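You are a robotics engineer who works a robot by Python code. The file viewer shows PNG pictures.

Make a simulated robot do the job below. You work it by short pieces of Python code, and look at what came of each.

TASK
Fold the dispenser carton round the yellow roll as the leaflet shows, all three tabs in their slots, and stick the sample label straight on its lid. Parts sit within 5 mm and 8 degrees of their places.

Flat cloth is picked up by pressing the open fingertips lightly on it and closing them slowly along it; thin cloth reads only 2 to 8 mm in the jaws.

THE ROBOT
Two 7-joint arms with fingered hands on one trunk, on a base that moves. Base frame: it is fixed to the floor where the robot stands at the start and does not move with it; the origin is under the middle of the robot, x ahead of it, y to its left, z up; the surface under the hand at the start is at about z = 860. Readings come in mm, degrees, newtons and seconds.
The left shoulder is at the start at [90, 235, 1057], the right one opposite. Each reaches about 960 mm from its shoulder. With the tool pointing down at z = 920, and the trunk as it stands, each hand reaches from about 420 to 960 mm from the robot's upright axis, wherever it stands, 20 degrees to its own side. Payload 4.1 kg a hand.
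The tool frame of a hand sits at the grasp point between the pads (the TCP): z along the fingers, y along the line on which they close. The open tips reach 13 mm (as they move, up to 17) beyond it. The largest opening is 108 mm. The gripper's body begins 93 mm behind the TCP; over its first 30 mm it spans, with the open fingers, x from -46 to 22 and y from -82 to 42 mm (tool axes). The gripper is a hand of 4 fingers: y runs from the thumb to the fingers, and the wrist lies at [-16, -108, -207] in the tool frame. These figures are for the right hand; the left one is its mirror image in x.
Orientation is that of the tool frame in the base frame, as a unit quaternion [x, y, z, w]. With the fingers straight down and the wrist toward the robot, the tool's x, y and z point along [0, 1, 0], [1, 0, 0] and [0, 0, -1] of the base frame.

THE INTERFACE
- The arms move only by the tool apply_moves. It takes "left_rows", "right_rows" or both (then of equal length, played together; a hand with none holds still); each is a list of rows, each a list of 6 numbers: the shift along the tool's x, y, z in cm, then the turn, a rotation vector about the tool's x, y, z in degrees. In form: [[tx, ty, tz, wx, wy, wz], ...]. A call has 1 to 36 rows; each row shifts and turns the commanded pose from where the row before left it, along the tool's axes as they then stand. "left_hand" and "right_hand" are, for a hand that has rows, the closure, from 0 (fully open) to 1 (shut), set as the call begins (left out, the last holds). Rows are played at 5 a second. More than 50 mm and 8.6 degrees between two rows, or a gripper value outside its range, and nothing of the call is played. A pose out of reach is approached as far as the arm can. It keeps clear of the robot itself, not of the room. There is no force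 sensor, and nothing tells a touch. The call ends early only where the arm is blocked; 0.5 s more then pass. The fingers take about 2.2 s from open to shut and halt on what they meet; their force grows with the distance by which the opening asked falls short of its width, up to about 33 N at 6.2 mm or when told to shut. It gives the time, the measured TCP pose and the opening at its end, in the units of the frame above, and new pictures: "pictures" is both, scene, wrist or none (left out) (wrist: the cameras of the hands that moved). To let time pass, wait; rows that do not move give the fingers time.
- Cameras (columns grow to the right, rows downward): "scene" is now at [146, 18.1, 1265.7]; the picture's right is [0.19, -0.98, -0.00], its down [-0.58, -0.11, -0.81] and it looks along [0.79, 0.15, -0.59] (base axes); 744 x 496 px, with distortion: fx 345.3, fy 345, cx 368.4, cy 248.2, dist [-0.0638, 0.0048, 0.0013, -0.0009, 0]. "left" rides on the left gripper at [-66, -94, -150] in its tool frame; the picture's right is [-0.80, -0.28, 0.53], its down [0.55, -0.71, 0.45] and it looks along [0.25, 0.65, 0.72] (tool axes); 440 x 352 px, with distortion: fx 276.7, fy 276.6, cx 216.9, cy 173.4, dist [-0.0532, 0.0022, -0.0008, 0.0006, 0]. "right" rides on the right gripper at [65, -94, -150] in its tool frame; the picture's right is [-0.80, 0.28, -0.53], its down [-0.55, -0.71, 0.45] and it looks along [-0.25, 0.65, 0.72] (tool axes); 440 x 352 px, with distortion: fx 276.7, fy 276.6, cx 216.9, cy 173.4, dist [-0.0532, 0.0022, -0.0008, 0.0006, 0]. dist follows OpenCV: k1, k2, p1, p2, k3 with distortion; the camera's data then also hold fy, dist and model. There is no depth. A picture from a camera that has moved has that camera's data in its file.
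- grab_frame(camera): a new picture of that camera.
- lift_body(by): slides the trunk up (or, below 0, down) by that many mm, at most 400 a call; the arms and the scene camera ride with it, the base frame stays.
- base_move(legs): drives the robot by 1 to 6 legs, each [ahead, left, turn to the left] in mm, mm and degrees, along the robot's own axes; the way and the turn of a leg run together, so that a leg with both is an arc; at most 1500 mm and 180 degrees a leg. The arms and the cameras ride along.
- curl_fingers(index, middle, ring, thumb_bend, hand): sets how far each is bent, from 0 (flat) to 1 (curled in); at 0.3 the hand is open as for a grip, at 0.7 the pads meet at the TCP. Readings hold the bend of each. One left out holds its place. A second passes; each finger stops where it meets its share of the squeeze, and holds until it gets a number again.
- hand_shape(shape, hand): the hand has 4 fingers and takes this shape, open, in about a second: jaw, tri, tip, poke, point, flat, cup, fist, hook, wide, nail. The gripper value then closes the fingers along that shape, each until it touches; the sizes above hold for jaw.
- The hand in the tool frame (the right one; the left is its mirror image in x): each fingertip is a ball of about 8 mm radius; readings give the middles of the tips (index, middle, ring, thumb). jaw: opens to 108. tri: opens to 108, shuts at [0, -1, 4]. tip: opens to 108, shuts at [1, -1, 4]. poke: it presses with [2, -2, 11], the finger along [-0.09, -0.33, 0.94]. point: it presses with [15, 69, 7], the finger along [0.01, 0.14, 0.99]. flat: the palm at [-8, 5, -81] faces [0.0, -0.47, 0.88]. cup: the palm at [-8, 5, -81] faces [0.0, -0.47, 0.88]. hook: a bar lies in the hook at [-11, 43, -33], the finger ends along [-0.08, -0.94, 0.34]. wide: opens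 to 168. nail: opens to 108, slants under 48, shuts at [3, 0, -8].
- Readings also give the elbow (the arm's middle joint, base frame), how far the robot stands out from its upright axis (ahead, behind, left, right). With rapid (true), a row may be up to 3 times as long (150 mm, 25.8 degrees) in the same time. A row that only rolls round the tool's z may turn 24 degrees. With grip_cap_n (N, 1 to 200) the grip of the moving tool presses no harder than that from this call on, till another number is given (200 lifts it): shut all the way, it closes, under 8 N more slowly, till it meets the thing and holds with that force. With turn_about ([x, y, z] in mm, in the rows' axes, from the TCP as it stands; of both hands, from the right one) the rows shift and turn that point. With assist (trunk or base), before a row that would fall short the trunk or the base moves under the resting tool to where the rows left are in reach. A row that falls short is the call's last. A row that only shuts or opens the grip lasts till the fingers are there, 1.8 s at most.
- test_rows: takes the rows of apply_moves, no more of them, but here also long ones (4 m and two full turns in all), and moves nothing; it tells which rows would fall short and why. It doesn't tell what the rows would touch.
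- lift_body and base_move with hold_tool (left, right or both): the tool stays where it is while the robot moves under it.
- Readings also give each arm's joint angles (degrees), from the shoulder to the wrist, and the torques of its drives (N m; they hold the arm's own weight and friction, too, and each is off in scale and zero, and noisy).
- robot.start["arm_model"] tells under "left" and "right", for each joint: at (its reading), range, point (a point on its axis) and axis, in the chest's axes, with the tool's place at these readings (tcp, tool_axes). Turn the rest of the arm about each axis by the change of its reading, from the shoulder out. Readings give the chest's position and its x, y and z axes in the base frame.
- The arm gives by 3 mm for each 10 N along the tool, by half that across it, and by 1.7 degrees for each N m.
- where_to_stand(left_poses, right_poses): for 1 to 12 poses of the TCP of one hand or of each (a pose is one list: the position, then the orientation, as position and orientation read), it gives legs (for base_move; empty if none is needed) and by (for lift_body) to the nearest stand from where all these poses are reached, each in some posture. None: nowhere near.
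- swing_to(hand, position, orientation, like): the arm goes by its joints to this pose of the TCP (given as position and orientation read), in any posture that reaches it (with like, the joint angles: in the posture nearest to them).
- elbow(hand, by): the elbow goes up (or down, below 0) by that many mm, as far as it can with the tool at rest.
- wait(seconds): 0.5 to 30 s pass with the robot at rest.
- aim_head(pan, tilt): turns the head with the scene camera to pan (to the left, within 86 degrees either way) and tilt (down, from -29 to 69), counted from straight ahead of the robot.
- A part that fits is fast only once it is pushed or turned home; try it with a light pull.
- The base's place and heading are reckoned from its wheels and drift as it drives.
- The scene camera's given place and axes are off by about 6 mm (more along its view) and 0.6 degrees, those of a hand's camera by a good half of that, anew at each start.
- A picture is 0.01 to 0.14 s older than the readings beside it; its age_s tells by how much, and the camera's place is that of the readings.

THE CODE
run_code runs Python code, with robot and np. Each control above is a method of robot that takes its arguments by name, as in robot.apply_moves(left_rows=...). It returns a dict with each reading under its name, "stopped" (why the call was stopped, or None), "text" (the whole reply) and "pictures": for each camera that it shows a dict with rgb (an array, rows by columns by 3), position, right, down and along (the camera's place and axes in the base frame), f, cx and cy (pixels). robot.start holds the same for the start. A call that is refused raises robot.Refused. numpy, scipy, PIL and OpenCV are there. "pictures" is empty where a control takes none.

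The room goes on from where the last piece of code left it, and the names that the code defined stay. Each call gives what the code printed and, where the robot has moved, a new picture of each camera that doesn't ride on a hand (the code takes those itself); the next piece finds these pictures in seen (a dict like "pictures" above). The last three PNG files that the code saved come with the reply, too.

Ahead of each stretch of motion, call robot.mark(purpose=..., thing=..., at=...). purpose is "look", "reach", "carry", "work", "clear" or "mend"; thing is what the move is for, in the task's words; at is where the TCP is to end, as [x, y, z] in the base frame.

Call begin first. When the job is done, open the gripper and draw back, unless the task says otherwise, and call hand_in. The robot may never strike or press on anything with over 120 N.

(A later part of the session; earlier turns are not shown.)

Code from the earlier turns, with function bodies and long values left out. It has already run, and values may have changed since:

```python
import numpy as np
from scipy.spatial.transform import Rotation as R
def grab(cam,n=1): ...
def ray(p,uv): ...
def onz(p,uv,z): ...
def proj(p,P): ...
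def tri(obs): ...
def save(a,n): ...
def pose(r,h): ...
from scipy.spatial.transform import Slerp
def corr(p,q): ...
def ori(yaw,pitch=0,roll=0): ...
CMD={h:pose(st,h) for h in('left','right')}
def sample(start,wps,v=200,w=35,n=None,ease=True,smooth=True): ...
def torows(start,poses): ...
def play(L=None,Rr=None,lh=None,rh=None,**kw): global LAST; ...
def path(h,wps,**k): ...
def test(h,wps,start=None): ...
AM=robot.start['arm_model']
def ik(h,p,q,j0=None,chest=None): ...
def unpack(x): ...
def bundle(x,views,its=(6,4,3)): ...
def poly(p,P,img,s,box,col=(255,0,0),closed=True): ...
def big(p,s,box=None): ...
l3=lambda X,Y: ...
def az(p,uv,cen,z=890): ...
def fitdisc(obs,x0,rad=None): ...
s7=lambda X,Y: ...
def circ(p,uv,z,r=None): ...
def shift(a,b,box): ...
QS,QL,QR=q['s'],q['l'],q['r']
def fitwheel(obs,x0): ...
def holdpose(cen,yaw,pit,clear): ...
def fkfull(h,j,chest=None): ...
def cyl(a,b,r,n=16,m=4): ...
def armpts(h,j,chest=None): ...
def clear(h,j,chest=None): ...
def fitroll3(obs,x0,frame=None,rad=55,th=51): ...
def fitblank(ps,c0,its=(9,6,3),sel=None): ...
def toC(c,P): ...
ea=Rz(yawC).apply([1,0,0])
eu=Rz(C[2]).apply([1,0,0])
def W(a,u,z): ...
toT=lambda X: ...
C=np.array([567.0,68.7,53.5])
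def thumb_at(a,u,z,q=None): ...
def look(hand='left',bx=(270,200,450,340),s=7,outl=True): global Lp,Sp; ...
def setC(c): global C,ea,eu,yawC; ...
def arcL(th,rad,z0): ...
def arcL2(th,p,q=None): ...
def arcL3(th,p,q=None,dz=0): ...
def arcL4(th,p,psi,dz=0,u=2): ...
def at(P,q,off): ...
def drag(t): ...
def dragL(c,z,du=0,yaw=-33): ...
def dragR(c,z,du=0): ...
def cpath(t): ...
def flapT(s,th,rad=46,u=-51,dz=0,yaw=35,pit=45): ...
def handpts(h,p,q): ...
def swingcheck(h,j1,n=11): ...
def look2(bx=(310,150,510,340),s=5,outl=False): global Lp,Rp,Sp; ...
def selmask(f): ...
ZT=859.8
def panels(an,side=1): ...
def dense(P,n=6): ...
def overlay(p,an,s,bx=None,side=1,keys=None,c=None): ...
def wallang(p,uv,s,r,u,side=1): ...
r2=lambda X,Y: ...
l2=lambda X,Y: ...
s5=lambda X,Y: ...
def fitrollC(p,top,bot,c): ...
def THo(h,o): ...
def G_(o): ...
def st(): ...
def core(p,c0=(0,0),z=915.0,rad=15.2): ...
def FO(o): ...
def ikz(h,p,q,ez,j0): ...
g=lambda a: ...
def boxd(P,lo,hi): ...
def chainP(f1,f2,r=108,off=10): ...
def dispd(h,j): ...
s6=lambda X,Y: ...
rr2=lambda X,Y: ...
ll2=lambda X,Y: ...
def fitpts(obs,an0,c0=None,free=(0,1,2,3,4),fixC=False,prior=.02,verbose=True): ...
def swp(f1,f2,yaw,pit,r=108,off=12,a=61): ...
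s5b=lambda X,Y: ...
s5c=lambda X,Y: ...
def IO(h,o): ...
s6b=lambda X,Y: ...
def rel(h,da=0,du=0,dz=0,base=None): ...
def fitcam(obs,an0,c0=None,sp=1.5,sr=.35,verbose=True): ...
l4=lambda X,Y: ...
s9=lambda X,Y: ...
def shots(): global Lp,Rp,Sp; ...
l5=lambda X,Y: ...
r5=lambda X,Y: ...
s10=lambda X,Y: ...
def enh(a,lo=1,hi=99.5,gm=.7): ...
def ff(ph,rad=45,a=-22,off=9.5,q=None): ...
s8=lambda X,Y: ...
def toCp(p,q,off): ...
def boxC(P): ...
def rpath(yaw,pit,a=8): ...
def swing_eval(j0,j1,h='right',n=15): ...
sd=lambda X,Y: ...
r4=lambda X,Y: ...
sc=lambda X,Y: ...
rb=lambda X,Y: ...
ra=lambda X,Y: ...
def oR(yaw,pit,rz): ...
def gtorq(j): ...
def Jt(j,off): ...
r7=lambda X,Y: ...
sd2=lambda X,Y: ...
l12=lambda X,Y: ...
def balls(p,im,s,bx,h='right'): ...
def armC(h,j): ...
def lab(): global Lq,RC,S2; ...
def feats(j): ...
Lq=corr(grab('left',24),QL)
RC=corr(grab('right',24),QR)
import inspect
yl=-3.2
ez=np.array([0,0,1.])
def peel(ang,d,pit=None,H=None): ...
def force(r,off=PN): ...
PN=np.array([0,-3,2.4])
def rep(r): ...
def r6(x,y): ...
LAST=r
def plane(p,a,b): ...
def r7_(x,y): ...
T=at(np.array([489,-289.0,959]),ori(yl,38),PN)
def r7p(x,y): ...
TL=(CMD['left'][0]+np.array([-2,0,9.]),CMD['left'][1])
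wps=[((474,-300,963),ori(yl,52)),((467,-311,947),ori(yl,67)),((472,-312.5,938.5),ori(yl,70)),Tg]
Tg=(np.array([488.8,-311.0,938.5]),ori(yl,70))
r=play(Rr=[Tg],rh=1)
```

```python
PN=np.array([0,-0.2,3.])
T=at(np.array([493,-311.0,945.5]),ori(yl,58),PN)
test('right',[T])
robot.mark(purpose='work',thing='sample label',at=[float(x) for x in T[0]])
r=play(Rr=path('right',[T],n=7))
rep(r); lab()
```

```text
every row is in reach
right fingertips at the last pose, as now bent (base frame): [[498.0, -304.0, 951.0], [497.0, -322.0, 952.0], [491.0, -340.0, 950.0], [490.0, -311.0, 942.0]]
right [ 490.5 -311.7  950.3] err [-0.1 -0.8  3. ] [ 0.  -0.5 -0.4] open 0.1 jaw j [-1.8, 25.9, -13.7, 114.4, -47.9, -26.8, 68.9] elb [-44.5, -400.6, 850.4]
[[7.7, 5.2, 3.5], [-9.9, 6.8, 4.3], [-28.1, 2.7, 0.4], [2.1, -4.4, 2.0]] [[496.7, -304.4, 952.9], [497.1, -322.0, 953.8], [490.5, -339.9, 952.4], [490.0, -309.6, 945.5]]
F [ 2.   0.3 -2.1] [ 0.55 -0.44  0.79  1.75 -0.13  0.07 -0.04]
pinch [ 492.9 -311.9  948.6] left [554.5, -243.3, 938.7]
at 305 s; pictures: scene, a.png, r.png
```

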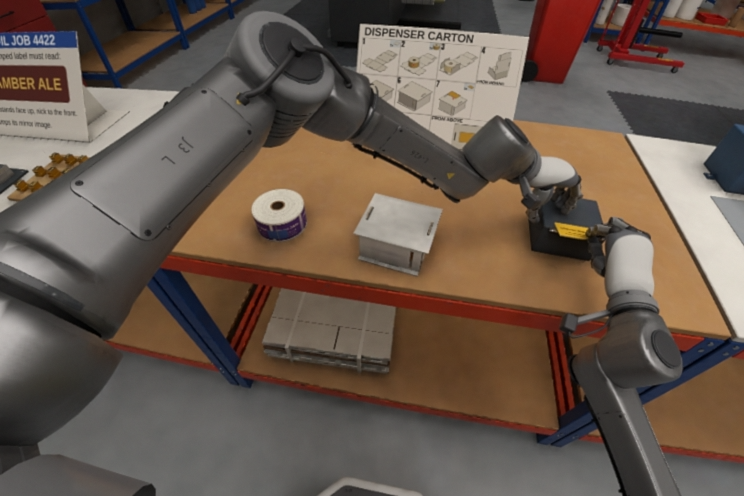

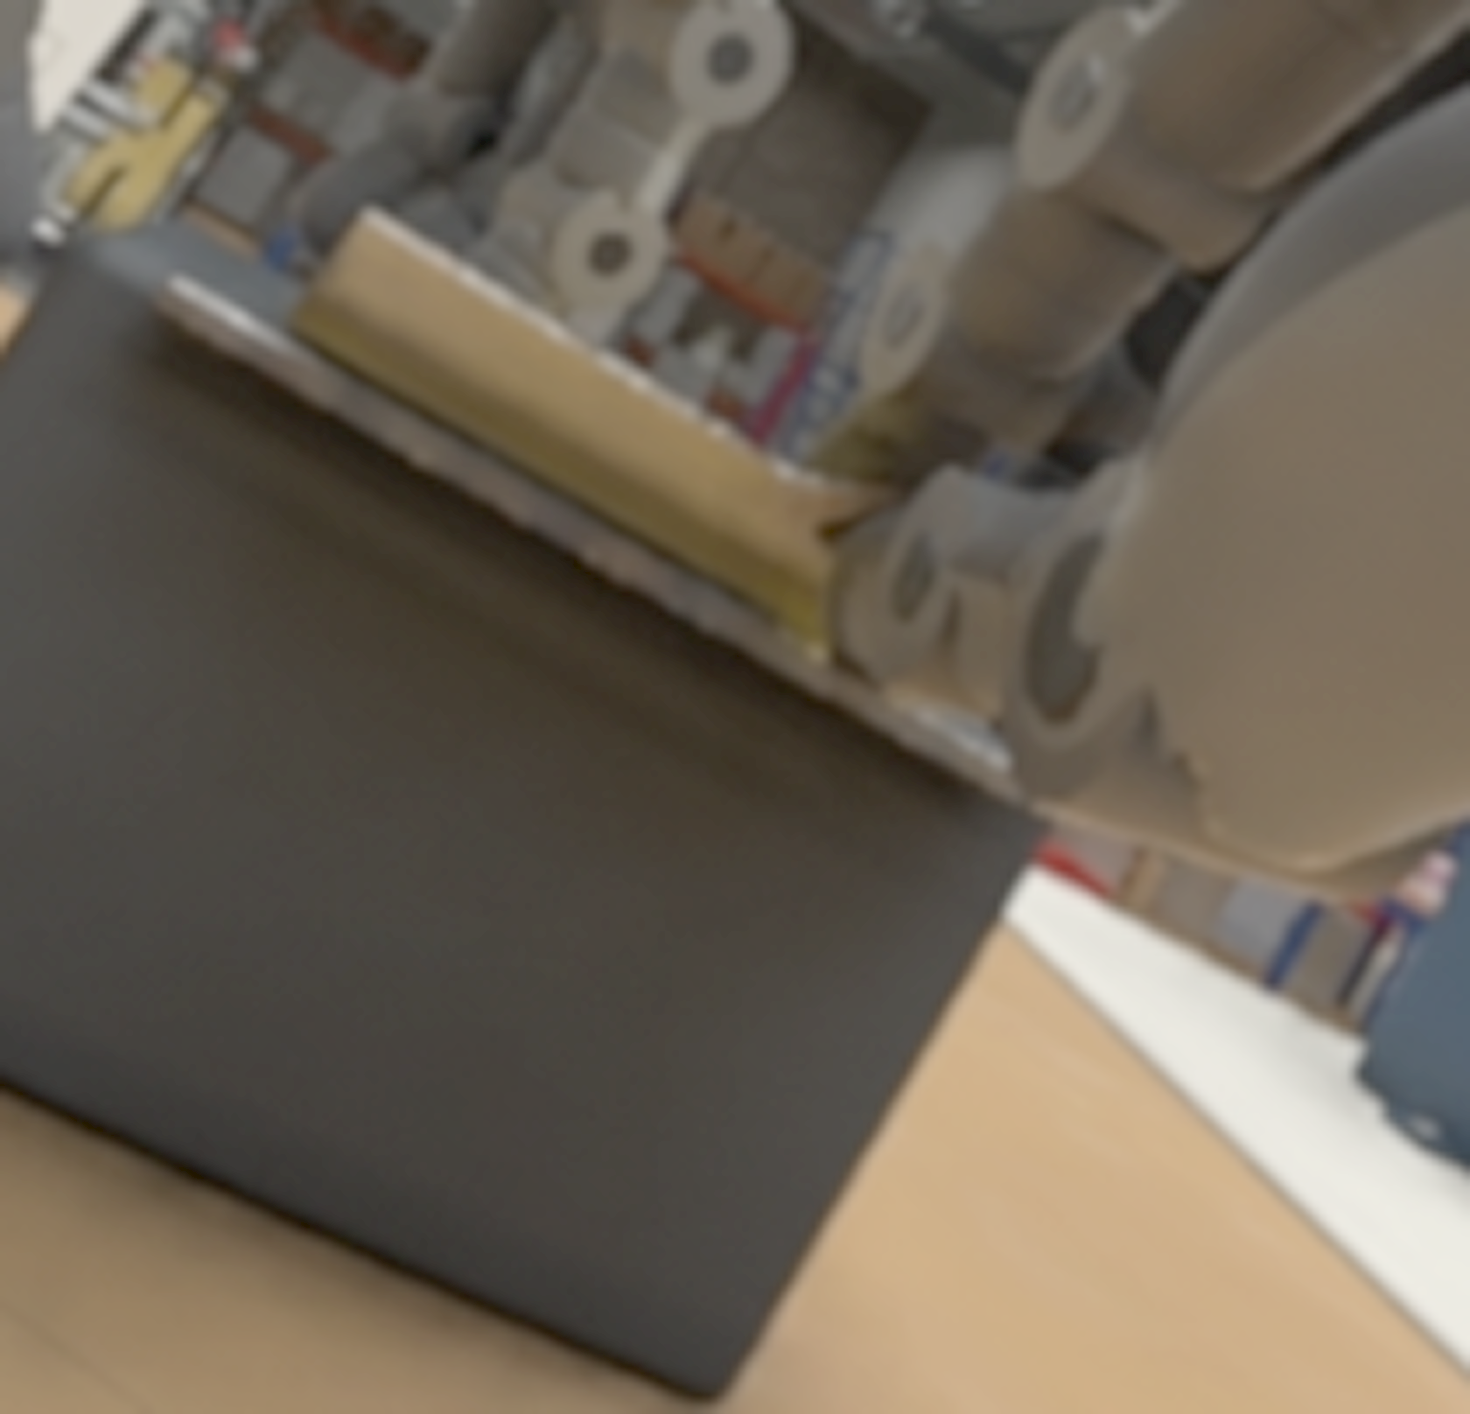

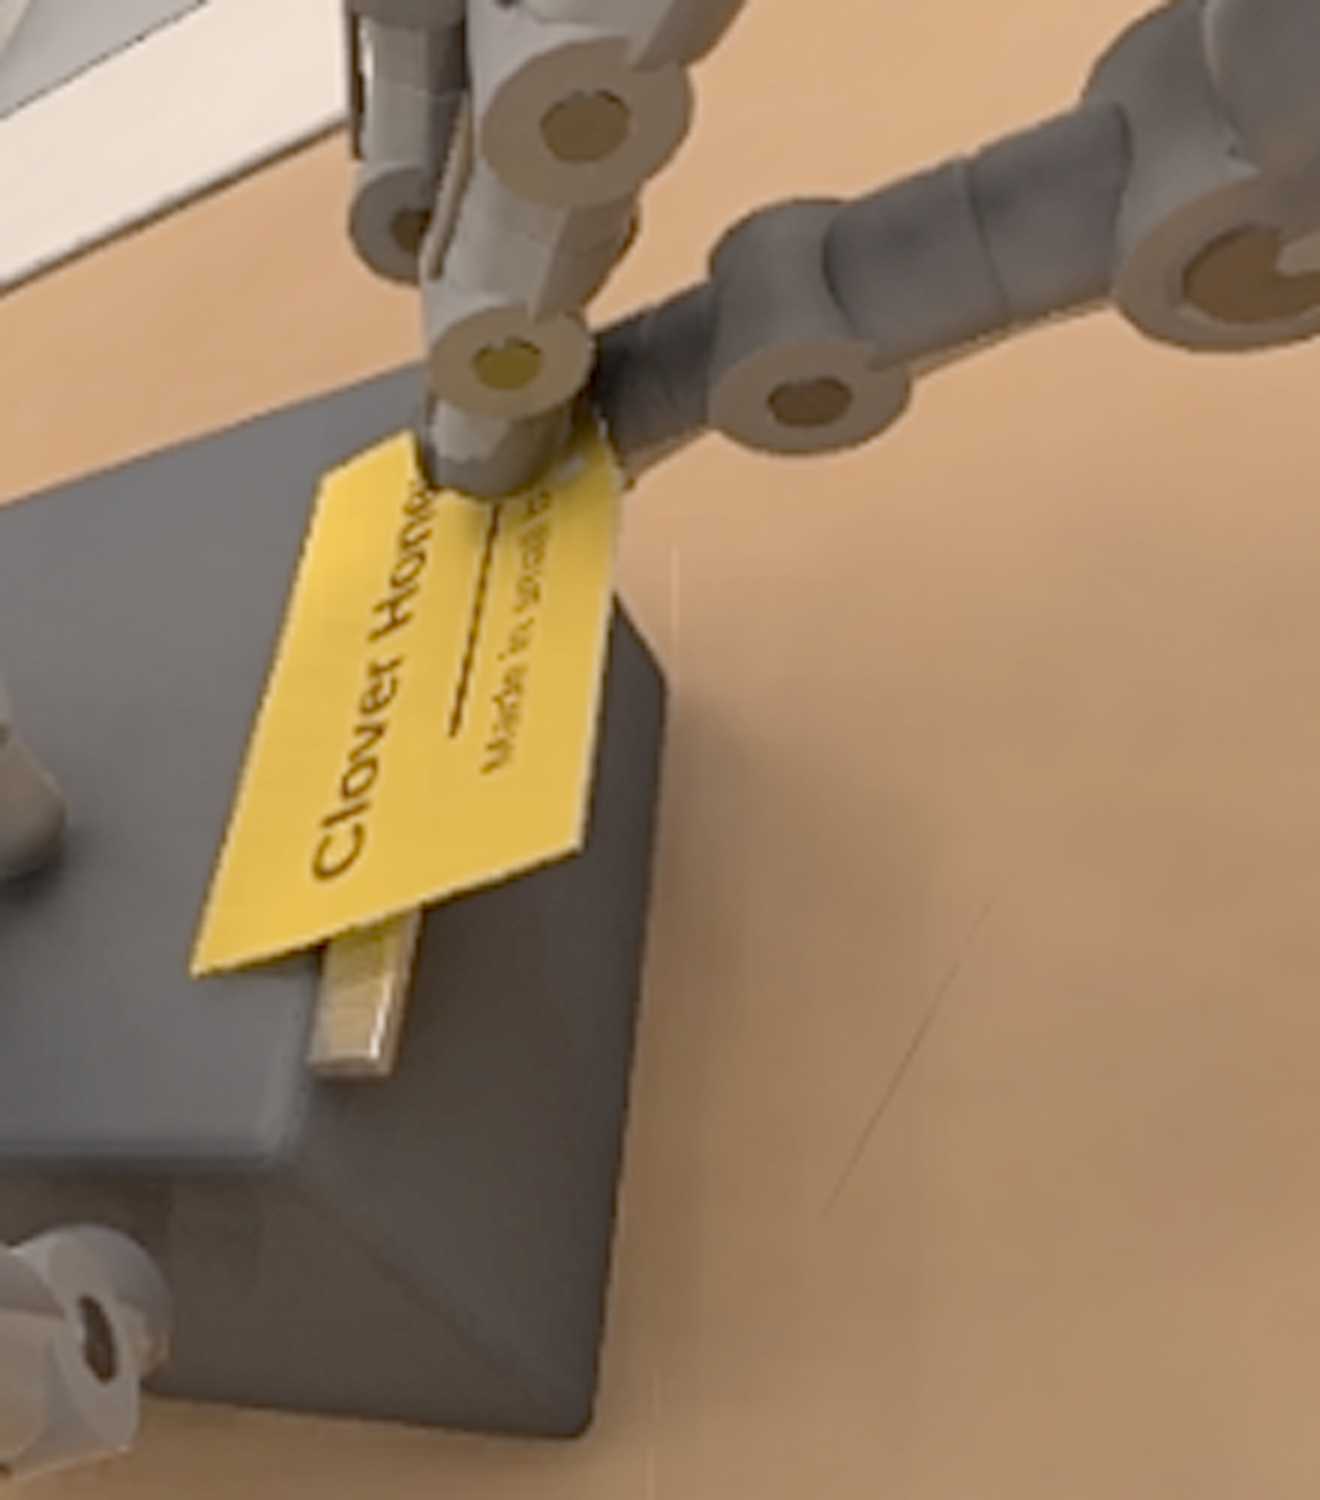

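```python
T=(np.array([476,-308.0,992.]),ori(yl,58))
robot.mark(purpose='carry',thing='sample label',at=[float(x) for x in T[0]])
r=play(Rr=path('right',[((487,-310.5,965),ori(yl,59)),T],v=45))
rep(r)
RC=corr(grab('right',8),QR); S2=corr(grab('scene',8),QS); Lq=corr(grab('left',8),QL)
save(g(big(RC,7,(80,150,290,352))),'a.png'); save(g(big(Lq,6,(220,0,440,250))),'r.png'); save(g(big(S2,12,(520,170,640,270))),'s.png')
```

```text
right [ 476.5 -308.7  994.2] err [ 0.5 -0.7  2.2] [ 0.2 -0.3  0.1] open 0.1 jaw j [-0.3, 32.7, -17.0, 122.6, -40.3, -36.3, 65.9] elb [-38.1, -435.0, 871.2]
[[7.7, 5.2, 3.5], [-7.4, 6.8, 4.6], [-28.1, 2.7, 0.4], [2.1, -4.4, 2.0]] [[482.6, -301.3, 996.8], [483.6, -316.5, 997.5], [476.7, -336.9, 996.2], [476.0, -306.6, 989.4]]
F [ 4.1 -0.1 -1. ] [-0.44 -0.16  0.12  1.29 -0.21  0.11 -0.07]
pinch [ 478.9 -308.8  992.5] left [555.1, -243.8, 939.9]
at 307 s; pictures: scene, a.png, r.png, s.png
```

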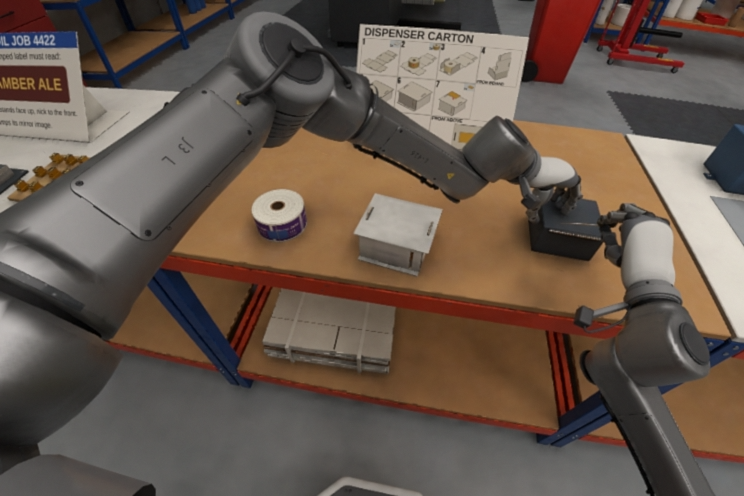

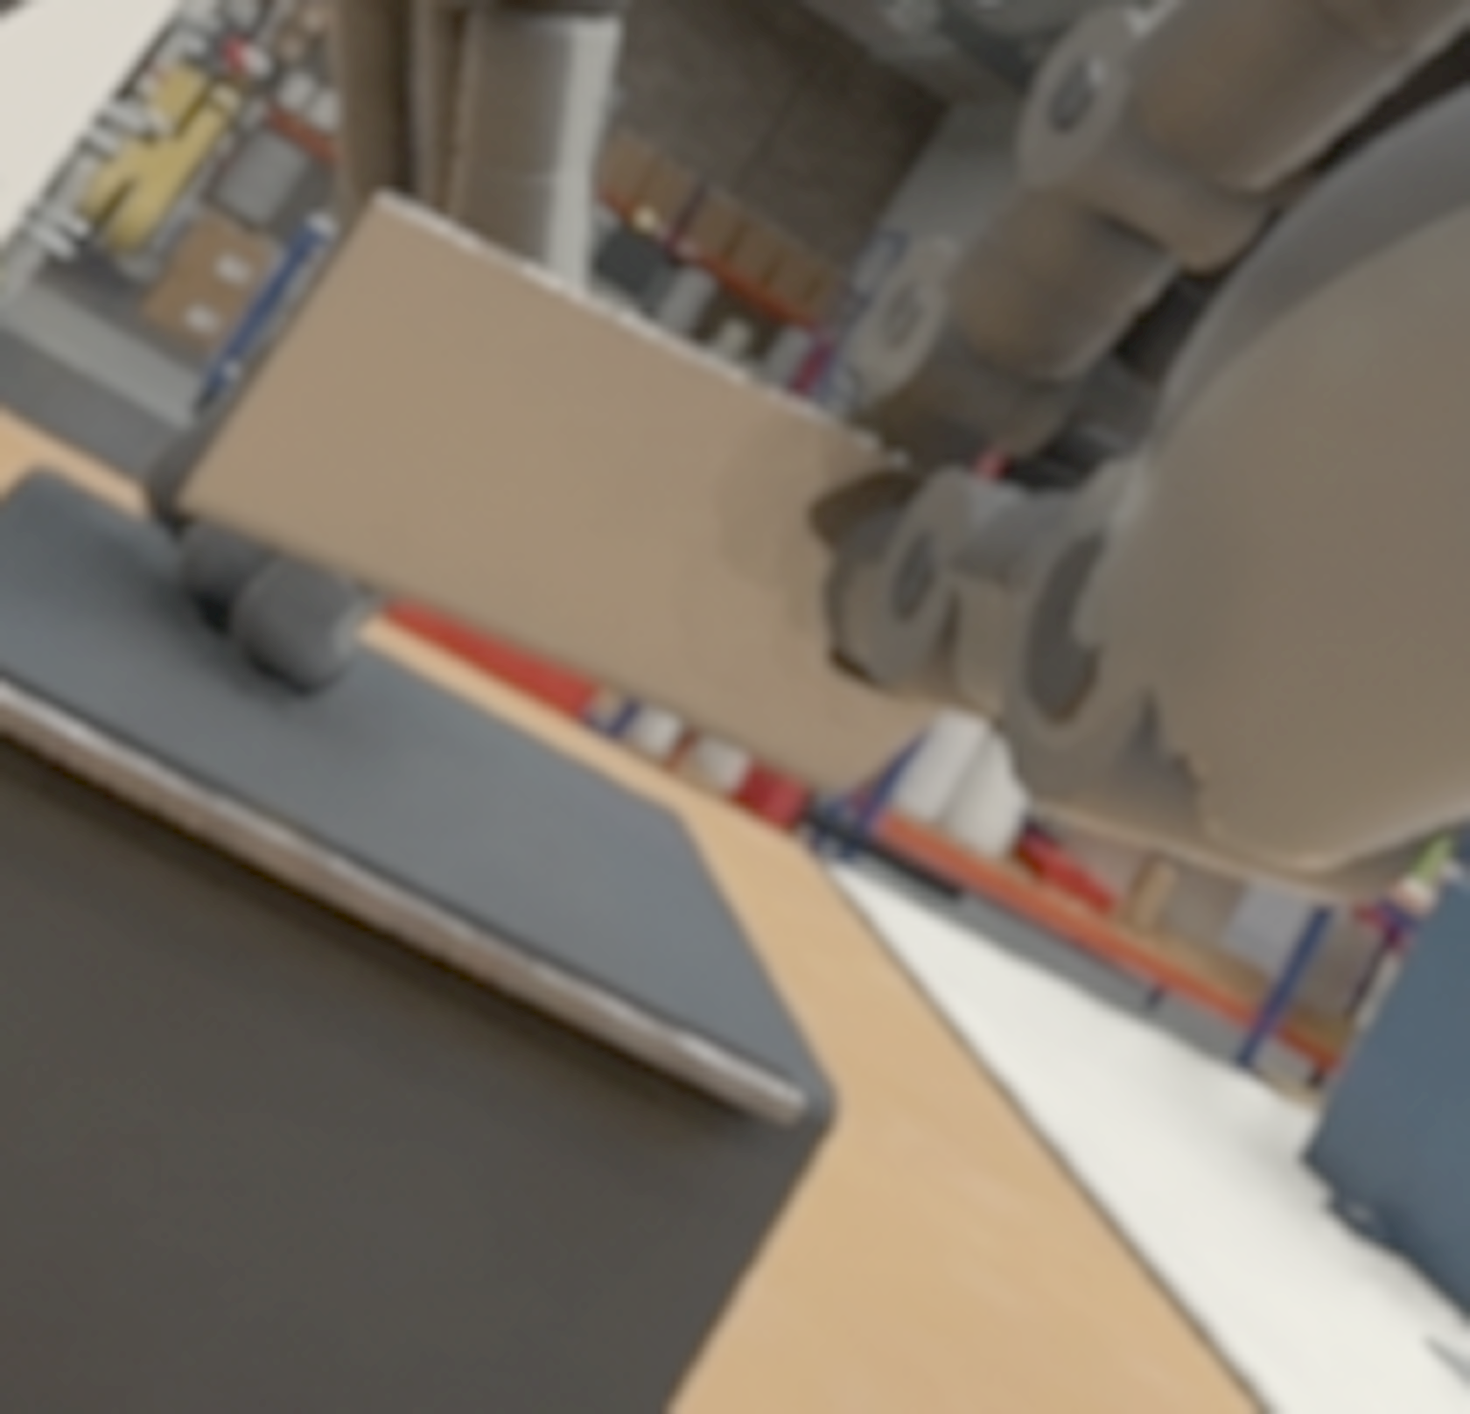

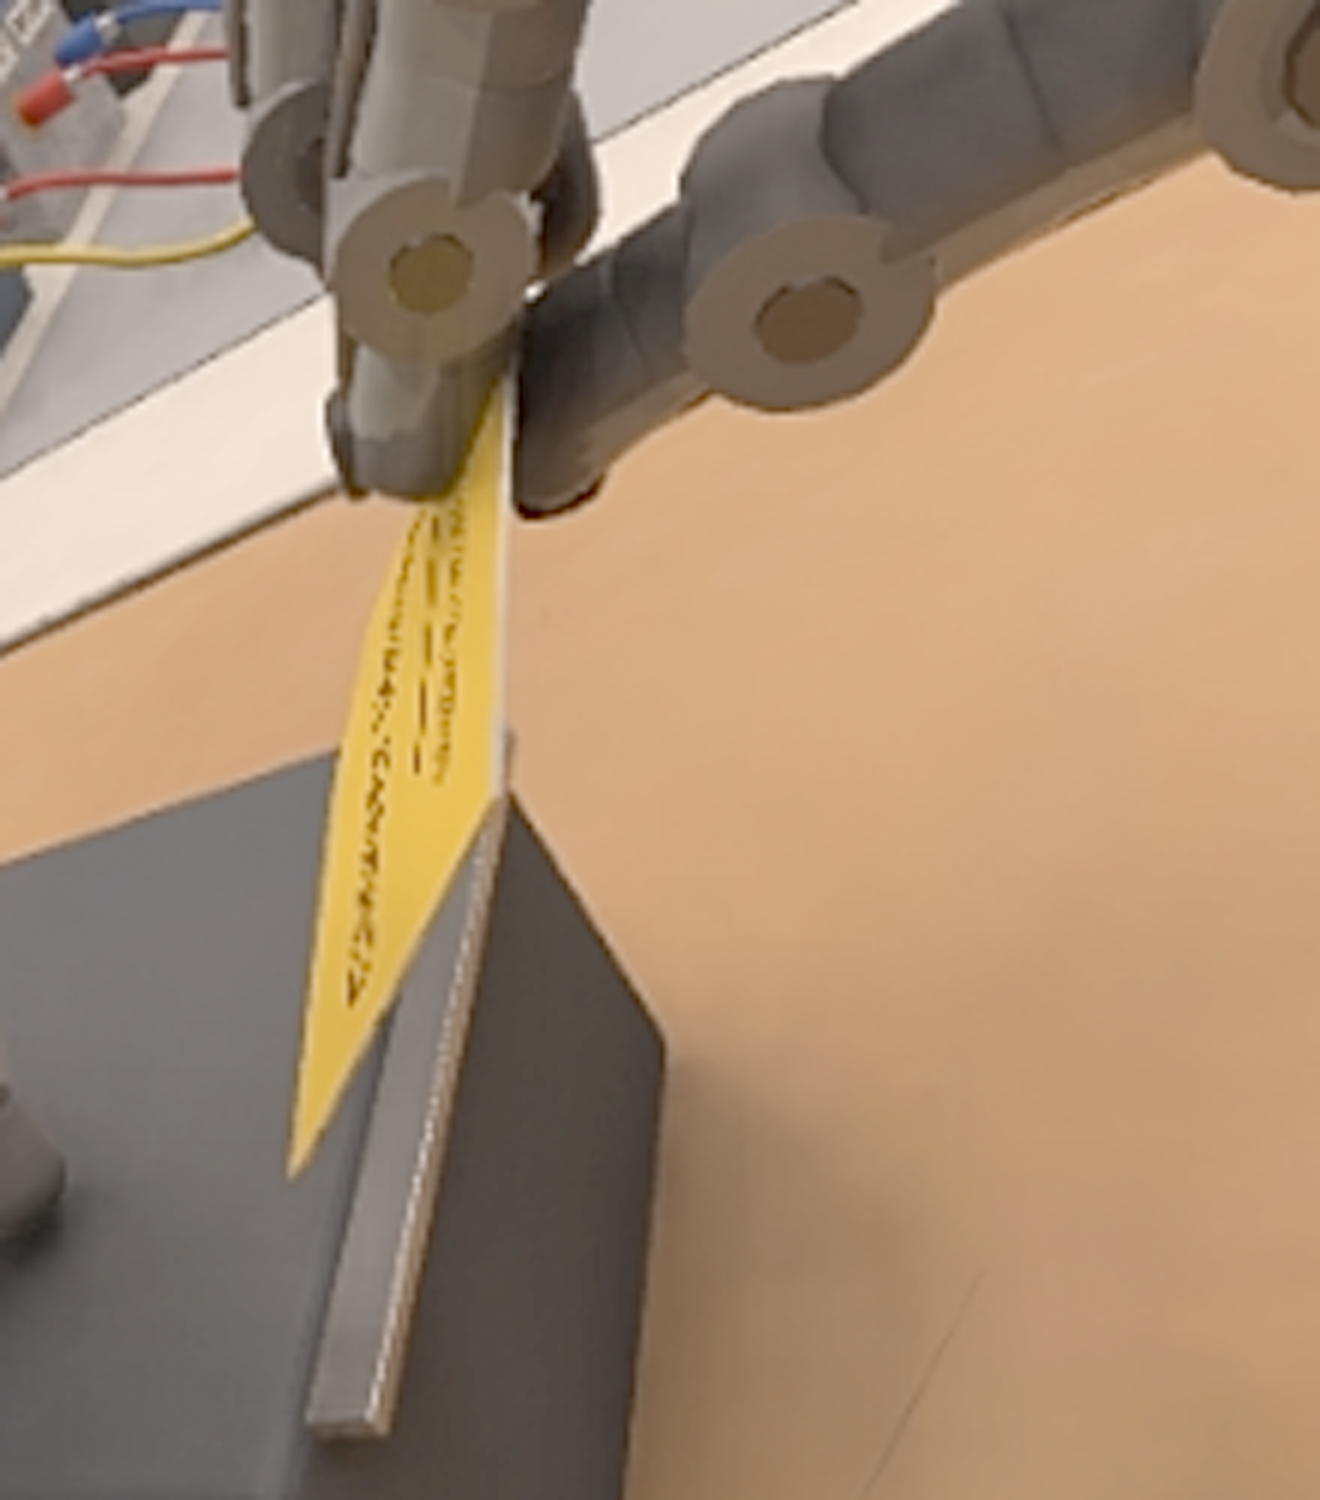

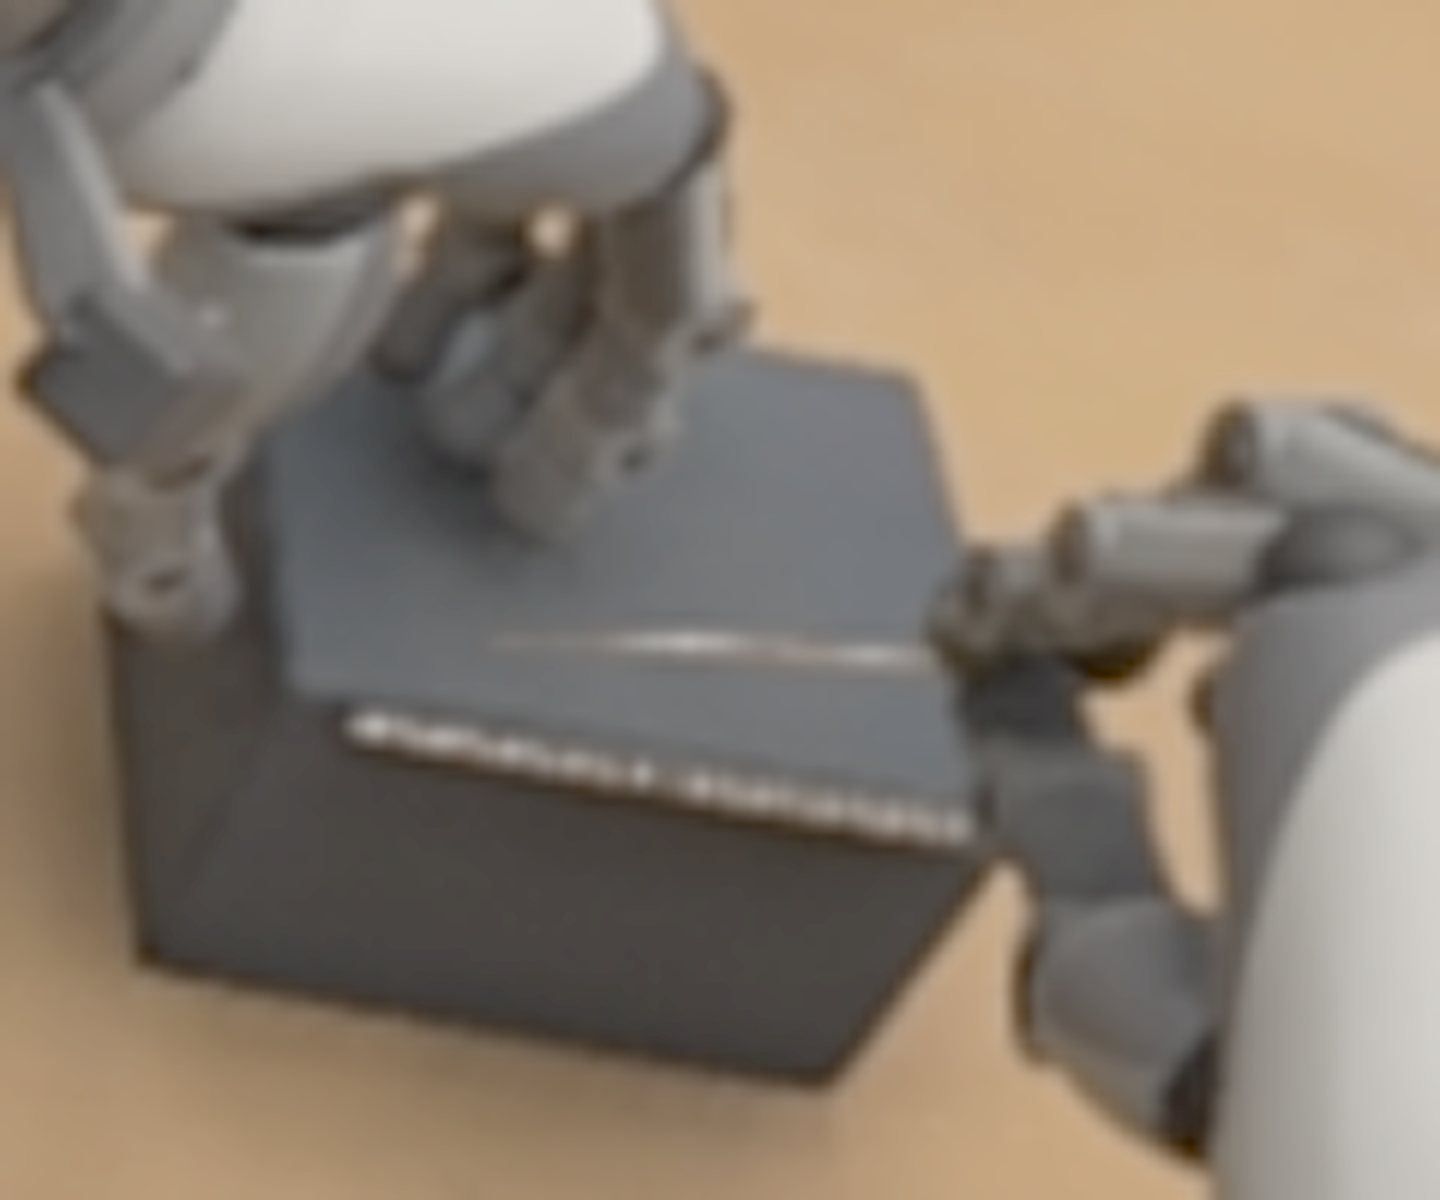

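```python
def r6b(x,y): return np.array([x/6+220-.5,y/6-.5])
FL,e1=tri([(Lq,r6b(500,797)),(RC,r7p(382,193))]); BL,e2=tri([(Lq,r6b(290,1183)),(RC,r7p(178,503))])
print(FL.round(1),e1,BL.round(1),e2,np.linalg.norm(FL-BL))
n1,d1=plane(Lq,r6b(500,797),r6b(513,370)); n2,d2=plane(RC,r7p(382,193),r7p(900,458))
dfr=np.cross(n1,n2); dfr/=np.linalg.norm(dfr); dfr*=-np.sign(dfr[1]); print('front dir',dfr.round(3))
n1,d1=plane(Lq,r6b(290,1183),r6b(345,720)); n2,d2=plane(RC,r7p(178,503),r7p(843,790))
dba=np.cross(n1,n2); dba/=np.linalg.norm(dba); dba*=-np.sign(dba[1]); print('back dir',dba.round(3))
# far right corner: on ray, 77 from BL
dr=ray(RC,r7p(843,790))[0]; o=np.array(RC['position'])
ts=np.linspace(150,260,1101); X=o+ts[:,None]*dr
dd=np.linalg.norm(X-BL,axis=1); d2_=np.linalg.norm(X-FL,axis=1)
i=np.argmin(np.abs(d2_-np.hypot(77,51))+np.abs(dd-77)); print(X[i].round(1),dd[i],d2_[i])
pm=pose(LAST,'right')
for nm,P in (('FL',FL),('BL',BL),('BR',X[i])): print(nm,pm[1].inv().apply(P-pm[0]).round(1))
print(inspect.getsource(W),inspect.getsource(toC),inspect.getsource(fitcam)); print(C)
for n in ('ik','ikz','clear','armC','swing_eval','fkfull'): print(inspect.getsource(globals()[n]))
```

```text
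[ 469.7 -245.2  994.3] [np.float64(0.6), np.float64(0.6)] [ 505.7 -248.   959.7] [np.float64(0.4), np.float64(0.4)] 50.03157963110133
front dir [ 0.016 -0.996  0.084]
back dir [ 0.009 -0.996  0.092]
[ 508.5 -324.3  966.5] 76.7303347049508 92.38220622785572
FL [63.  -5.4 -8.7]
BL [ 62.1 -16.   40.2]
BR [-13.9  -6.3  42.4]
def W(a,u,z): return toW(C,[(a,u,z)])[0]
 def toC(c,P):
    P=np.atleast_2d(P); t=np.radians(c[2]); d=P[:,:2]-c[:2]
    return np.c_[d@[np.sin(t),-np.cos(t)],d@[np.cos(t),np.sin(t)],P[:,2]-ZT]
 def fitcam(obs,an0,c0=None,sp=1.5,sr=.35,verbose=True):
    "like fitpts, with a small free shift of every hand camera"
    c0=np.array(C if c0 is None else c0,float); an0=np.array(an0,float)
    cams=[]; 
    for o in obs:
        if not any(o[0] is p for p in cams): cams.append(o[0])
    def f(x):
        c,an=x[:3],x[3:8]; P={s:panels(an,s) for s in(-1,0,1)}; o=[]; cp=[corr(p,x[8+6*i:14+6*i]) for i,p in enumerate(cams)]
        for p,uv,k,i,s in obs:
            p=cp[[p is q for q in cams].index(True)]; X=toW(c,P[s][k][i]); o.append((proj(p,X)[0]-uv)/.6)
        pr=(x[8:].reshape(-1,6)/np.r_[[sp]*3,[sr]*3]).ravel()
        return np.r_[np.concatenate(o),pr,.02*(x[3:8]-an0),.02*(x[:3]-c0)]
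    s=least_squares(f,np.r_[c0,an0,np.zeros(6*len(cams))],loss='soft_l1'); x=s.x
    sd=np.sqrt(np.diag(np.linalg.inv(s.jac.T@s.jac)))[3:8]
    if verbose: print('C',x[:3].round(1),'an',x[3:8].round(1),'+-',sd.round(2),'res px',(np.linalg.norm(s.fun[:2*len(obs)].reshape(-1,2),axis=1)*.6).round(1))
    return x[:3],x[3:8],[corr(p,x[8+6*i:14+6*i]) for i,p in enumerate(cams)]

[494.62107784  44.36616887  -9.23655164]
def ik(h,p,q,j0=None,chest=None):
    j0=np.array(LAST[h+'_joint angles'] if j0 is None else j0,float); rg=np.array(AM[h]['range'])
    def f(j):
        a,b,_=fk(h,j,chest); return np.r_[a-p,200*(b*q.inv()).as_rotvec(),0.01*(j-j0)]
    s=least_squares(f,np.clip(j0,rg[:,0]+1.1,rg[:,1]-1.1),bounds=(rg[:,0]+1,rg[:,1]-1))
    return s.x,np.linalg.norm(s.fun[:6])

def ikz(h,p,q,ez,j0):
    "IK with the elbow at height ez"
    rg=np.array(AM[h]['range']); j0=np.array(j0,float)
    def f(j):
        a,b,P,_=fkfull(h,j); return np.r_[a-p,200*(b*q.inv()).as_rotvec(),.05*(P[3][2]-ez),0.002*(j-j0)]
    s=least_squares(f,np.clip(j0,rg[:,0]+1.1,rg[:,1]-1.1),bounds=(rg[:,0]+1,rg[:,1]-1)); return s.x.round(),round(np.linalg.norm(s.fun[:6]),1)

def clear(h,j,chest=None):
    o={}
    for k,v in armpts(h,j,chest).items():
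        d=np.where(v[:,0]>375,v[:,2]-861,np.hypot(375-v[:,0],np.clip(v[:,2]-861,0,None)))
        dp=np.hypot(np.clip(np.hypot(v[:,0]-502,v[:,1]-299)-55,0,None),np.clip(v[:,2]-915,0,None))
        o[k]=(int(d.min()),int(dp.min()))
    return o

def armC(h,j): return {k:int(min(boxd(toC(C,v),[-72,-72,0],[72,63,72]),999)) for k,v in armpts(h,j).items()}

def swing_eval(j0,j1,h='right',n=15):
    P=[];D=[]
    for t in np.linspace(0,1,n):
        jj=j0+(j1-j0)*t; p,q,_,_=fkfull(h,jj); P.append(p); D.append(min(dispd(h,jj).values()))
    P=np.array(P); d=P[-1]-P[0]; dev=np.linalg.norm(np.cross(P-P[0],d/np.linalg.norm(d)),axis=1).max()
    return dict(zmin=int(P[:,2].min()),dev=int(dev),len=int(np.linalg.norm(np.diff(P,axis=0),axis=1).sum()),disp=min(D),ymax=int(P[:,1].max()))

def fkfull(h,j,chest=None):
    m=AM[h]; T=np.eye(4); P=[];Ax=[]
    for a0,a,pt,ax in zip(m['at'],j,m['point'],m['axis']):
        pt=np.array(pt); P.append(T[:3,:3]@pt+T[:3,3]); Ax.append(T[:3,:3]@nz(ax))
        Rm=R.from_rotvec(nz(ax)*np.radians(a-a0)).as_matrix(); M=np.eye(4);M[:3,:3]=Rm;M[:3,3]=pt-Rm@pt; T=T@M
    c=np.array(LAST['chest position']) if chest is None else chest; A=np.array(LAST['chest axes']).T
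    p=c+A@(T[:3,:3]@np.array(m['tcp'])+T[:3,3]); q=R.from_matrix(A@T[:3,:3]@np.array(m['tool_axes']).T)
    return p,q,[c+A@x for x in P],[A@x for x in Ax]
at 307 s; pictures: none, as the robot has not moved
```

```python
pm=pose(LAST,'right'); tl=lambda P:pm[1].inv().apply(P-pm[0])
for nm,a_,b_ in [('thumbIP',(810,320),(918,570)),('idxDIP',(430,272),(900,313))]:
    X,e=tri([(Lq,r6b(*a_)),(RC,r7p(*b_))]); print(nm,tl(X).round(1),e)
LB={'FL':tl(FL),'BL':tl(BL),'BR':tl(X*0+np.array([508.5,-324.3,966.5]))}
print(ea,eu,ZT)
for pit in (58,52,46):
    q=ori(C[2],pit)
    for z in (120,82):
        p=W(24,-10,z)
        j,e=ik('right',p,q,j0=[37,7,-63,99,-45,-93,75]); print(pit,z,j.round(),round(e,1),clear('right',j))
print(AM['right']['range'])
PK=np.array([-2,-2,11.])
for yaw,pit,ro in ((-70,20,0),(-70,20,15),(-70,20,-15),(-60,20,0),(-80,25,15)):
    q=ori(C[2]+yaw,pit,ro); p,_=at(W(3,16,64.5),q,PK)
    j,e=ik('left',p,q); print(yaw,pit,ro,j.round(),round(e,1),'cam',toC(C,p+q.apply([-66,-94,-150])).round(),'wrist',toC(C,p+q.apply([16,-108,-207])).round(),'finger',(q.apply([.09,-.33,.94])@np.array([ea,eu,ez]).T).round(2))
```

```text
thumbIP [ 13.5 -16.9 -21.5] [np.float64(0.7), np.float64(0.7)]
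idxDIP [ 19.7   9.8 -13.5] [np.float64(0.2), np.float64(0.2)]
[-0.1605109  -0.98703407  0.        ] [ 0.98703407 -0.1605109   0.        ] 859.8
58 120 [ 37.  13. -67. 101. -56. -90.  81.] 0.0 {'fore': (102, 271), 'j6': (81, 246), 'j7': (107, 235), 'elb': (116, 533), 'cam': (108, 187)}
58 82 [ 35.  13. -69.  97. -58. -89.  86.] 0.0 {'fore': (87, 278), 'j6': (76, 254), 'j7': (71, 225), 'elb': (123, 540), 'cam': (75, 181)}
52 120 [ 37.  11. -65. 104. -50. -91.  76.] 0.0 {'fore': (117, 269), 'j6': (97, 243), 'j7': (121, 240), 'elb': (116, 527), 'cam': (125, 192)}
52 82 [ 35.  12. -67. 100. -52. -89.  81.] 0.0 {'fore': (99, 274), 'j6': (83, 251), 'j7': (85, 227), 'elb': (125, 537), 'cam': (90, 182)}
46 120 [ 37.  10. -62. 106. -44. -93.  72.] 0.0 {'fore': (122, 268), 'j6': (114, 243), 'j7': (135, 244), 'elb': (115, 520), 'cam': (142, 197)}
46 82 [ 35.  11. -64. 102. -46. -90.  77.] 0.0 {'fore': (111, 270), 'j6': (94, 247), 'j7': (98, 230), 'elb': (125, 532), 'cam': (106, 184)}
[[-66.0, 170.0], [-23.0, 147.0], [-147.0, 147.0], [2.0, 144.0], [-164.0, 164.0], [-115.0, 115.0], [-172.0, 172.0]]
-70 20 0 [  84.   53. -109.   92.    6.   22.   74.] 0.0 cam [[-108.  -93.  184.]] wrist [[-167.  -27.  233.]] finger [-0.02  0.09 -1.  ]
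-70 20 15 [  77.   56. -100.  101.   -7.    3.   74.] 0.0 cam [[ -88. -127.  164.]] wrist [[-146.  -80.  230.]] finger [-0.12  0.31 -0.94]
-70 20 -15 [  87.   46. -116.   77.   13.   44.   80.] 0.0 cam [[-127.  -53.  195.]] wrist [[-182.   27.  222.]] finger [ 0.06 -0.14 -0.99]
-60 20 0 [  81.   55. -105.   98.    3.    9.   80.] 0.0 cam [[ -88. -110.  184.]] wrist [[-157.  -55.  233.]] finger [-0.04  0.08 -1.  ]
-80 25 15 [ 72.  56. -95.  95.  -1.  18.  61.] 0.0 cam [[-119. -111.  152.]] wrist [[-174.  -55.  215.]] finger [ 0.02  0.34 -0.94]
at 307 s; pictures: none, as the robot has not moved
```

```python
BRp=np.array([508.5,-324.3,966.5])
for t in (0,.33,.67,.85,1):
    uv=proj(Lq,BL+(BRp-BL)*t)[0]; print(t,((uv+.5-[220,0])*6).round())
def lq(pit,frac=1.):
    "hand orientation that lays the far edge along a"
    q0=ori(C[2],pit); d=q0.apply(LB['BR']-LB['BL']); d/=np.linalg.norm(d)
    v=np.cross(d,ea); return R.from_rotvec(frac*v/np.linalg.norm(v)*np.arcsin(np.linalg.norm(v)))*q0
qh=lq(56); FE=(LB['BL']+LB['BR'])/2
HR=at(W(0,24.5,64+10),qh,FE); print('right hover',HR[0].round(1),toC(C,HR[0]).round(1))
for k in LB: print(k,toC(C,HR[0]+qh.apply(LB[k])).round(1))
qL=ori(C[2]-88,20,-10)
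HL=at(W(-4,42,64+42),qL,PK); print('left hover',HL[0].round(1),ik('left',*HL)[0].round(),toC(C,HL[0]+qL.apply([-66,-94,-150])).round())
q0=CMD['left'][1]
sl=Slerp([0,1],R.concatenate([q0,qL]))
wl=[((554,-240,960),q0),((556,-205,1003),sl(.1)),((548,-70,1010),sl(.55)),HL]
sr=Slerp([0,1],R.concatenate([CMD['right'][1],qh]))
wr=[((474,-160,1003),sr(.45)),((478,-10,992),sr(.92)),HR]
test('left',wl); test('right',wr)
```

```text
0 [ 289. 1178.]
0.33 [310. 956.]
0.67 [327. 766.]
0.85 [335. 679.]
1 [341. 612.]
right hover [485.   21.5 964. ] [[ 24.1  -5.8 104.2]]
FL [[-39.3 -10.  110.2]]
BL [[-38.3  24.5  74. ]]
BR [[38.3 24.5 74. ]]
left hover [540.8  42.8 976.3] [  91.   38. -121.   58.   11.   67.   75.] [[-147.    2.  234.]]
every row is in reach
left fingertips at the last pose, as now bent (base frame): [[528.0, 16.0, 987.0], [545.0, 13.0, 984.0], [563.0, 10.0, 985.0], [545.0, 69.0, 966.0]]
right hand would fall short: row 2, 3 (row 2: the arm would meet the other arm; short by 116.0 mm and 4.0 degrees; another posture of the arm reaches the last pose; with assist the robot looks for a place from which the rows are in reach)
right fingertips at the last pose, as now bent (base frame): [[494.0, 26.0, 969.0], [491.0, 11.0, 969.0], [481.0, -7.0, 965.0], [486.0, 23.0, 962.0]]
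at 307 s; pictures: scene
```

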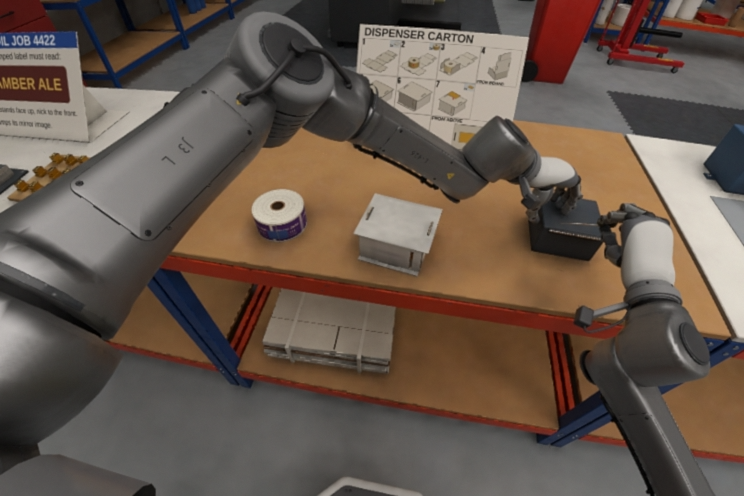

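```python
X,e=tri([(Lq,r6b(367,615)),(RC,r7p(843,790))]); print(X.round(1),e,tl(X).round(1),np.linalg.norm(X-BL))
LB['BR']=tl(X)
qh=lq(56); FE=(LB['BL']+LB['BR'])/2; print(np.degrees((ori(C[2],56).inv()*qh).as_rotvec()).round(1))
HR=at(W(0,24.5,64+10),qh,FE); print('right hover',HR[0].round(1),toC(C,HR[0]).round(1))
sr=Slerp([0,1],R.concatenate([CMD['right'][1],qh]))
wr=[((474,-160,1003),sr(.45)),((478,-10,992),sr(.92)),HR]
Lp_=sample(CMD['left'],wl,v=150,w=30); print(len(Lp_))
Rp_=[CMD['right']]*4+sample(CMD['right'],wr,v=150,w=30); print(len(Rp_))
N=max(len(Lp_),len(Rp_)); Lp_=Lp_+[Lp_[-1]]*(N-len(Lp_)); Rp_=Rp_+[Rp_[-1]]*(N-len(Rp_))
for a_,b_ in zip(Lp_,Rp_): print((a_[0]-b_[0]).round(),end=' ')
print(robot.test_rows(left_rows=torows(CMD['left'],Lp_),right_rows=torows(CMD['right'],Rp_))['text'][:900])
```

```text
[ 505.1 -322.5  966.5] [np.float64(0.6), np.float64(0.6)] [-12.3  -8.1  39.5] 74.81447328815419
[0.  0.5 6.1]
right hover [487.3  18.8 963.7] [[ 26.4  -3.1 103.9]]
13
17
[ 78.  66. -52.] [ 78.  70. -25.] [79. 88.  2.] [ 80. 110.  12.] [ 79. 122.  13.] [ 78. 123.  11.] [ 76. 126.   9.] [ 75. 128.   8.] [ 73. 128.   6.] [ 71. 127.   0.] [ 69. 125.  -8.] [ 67. 122. -19.] [ 65. 106. -23.] [ 64.  78. -20.] [ 63.  54. -16.] [57. 33.  0.] [53. 24. 13.] every row is in reach
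left fingertips at the last pose, as now bent (base frame): [[527.0, 16.0, 987.0], [545.0, 13.0, 984.0], [563.0, 10.0, 985.0], [544.0, 69.0, 966.0]]
right fingertips at the last pose, as now bent (base frame): [[496.0, 24.0, 968.0], [493.0, 8.0, 968.0], [484.0, -10.0, 964.0], [488.0, 20.0, 961.0]]
at 307 s; pictures: scene
```

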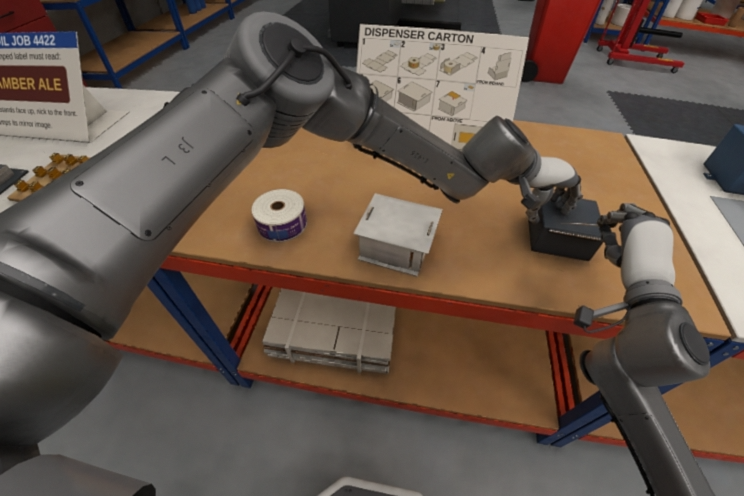

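```python
robot.mark(purpose='carry',thing='sample label',at=[float(x) for x in HR[0]])
r=play(L=Lp_,Rr=Rp_)
if not r['stopped']:
    r=robot.hand_shape(shape='poke',hand='left'); LAST=r; print(r['left_fingertips'],r['left_shape'])
rep(r)
def sh3():
    global RC,S2,Lq
    RC=corr(grab('right',8),QR); S2=corr(grab('scene',8),QS); Lq=corr(grab('left',8),QL)
    save(g(big(RC,5,(20,100,300,352))),'a.png'); save(g(big(Lq,5,(160,60,440,352))),'l.png'); save(g(big(S2,10,(345,175,465,285))),'s.png')
sh3()
```

```text
left [541.   42.6 979.3] err [ 0.2 -0.2  3. ] [-0.1  0.   0.4] open 44.2 jaw j [90.9, 39.7, -118.2, 61.0, 8.2, 64.9, 76.8] elb [325.5, 352.5, 1247.3]
right [488.7  18.  964.8] err [ 1.4 -0.8  1.1] [ 0.1 -0.3 -0. ] open 0.1 jaw j [25.9, 4.4, -55.0, 98.4, -65.8, -79.1, 79.1] elb [125.9, -229.4, 861.7]
[[-2.5, 4.0, 4.2], [10.2, -4.4, -48.6], [26.6, -8.0, -53.8], [-6.0, -0.9, -42.7]] poke
[[7.7, 5.2, 3.5], [-7.1, 5.8, 3.0], [-28.0, 0.8, 0.6], [1.9, -4.9, 1.5]] [[496.1, 24.0, 967.5], [493.0, 9.5, 966.9], [484.1, -9.6, 962.1], [488.0, 20.5, 959.7]]
F [ 0.9  0.2 -0.5] [-0.84 -0.18  0.84  1.27 -0.12  0.06  0.02]
pinch [491.3  17.6 962.6] left [541.1, 42.8, 979.2]
at 314 s; pictures: scene, a.png, l.png, s.png
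```

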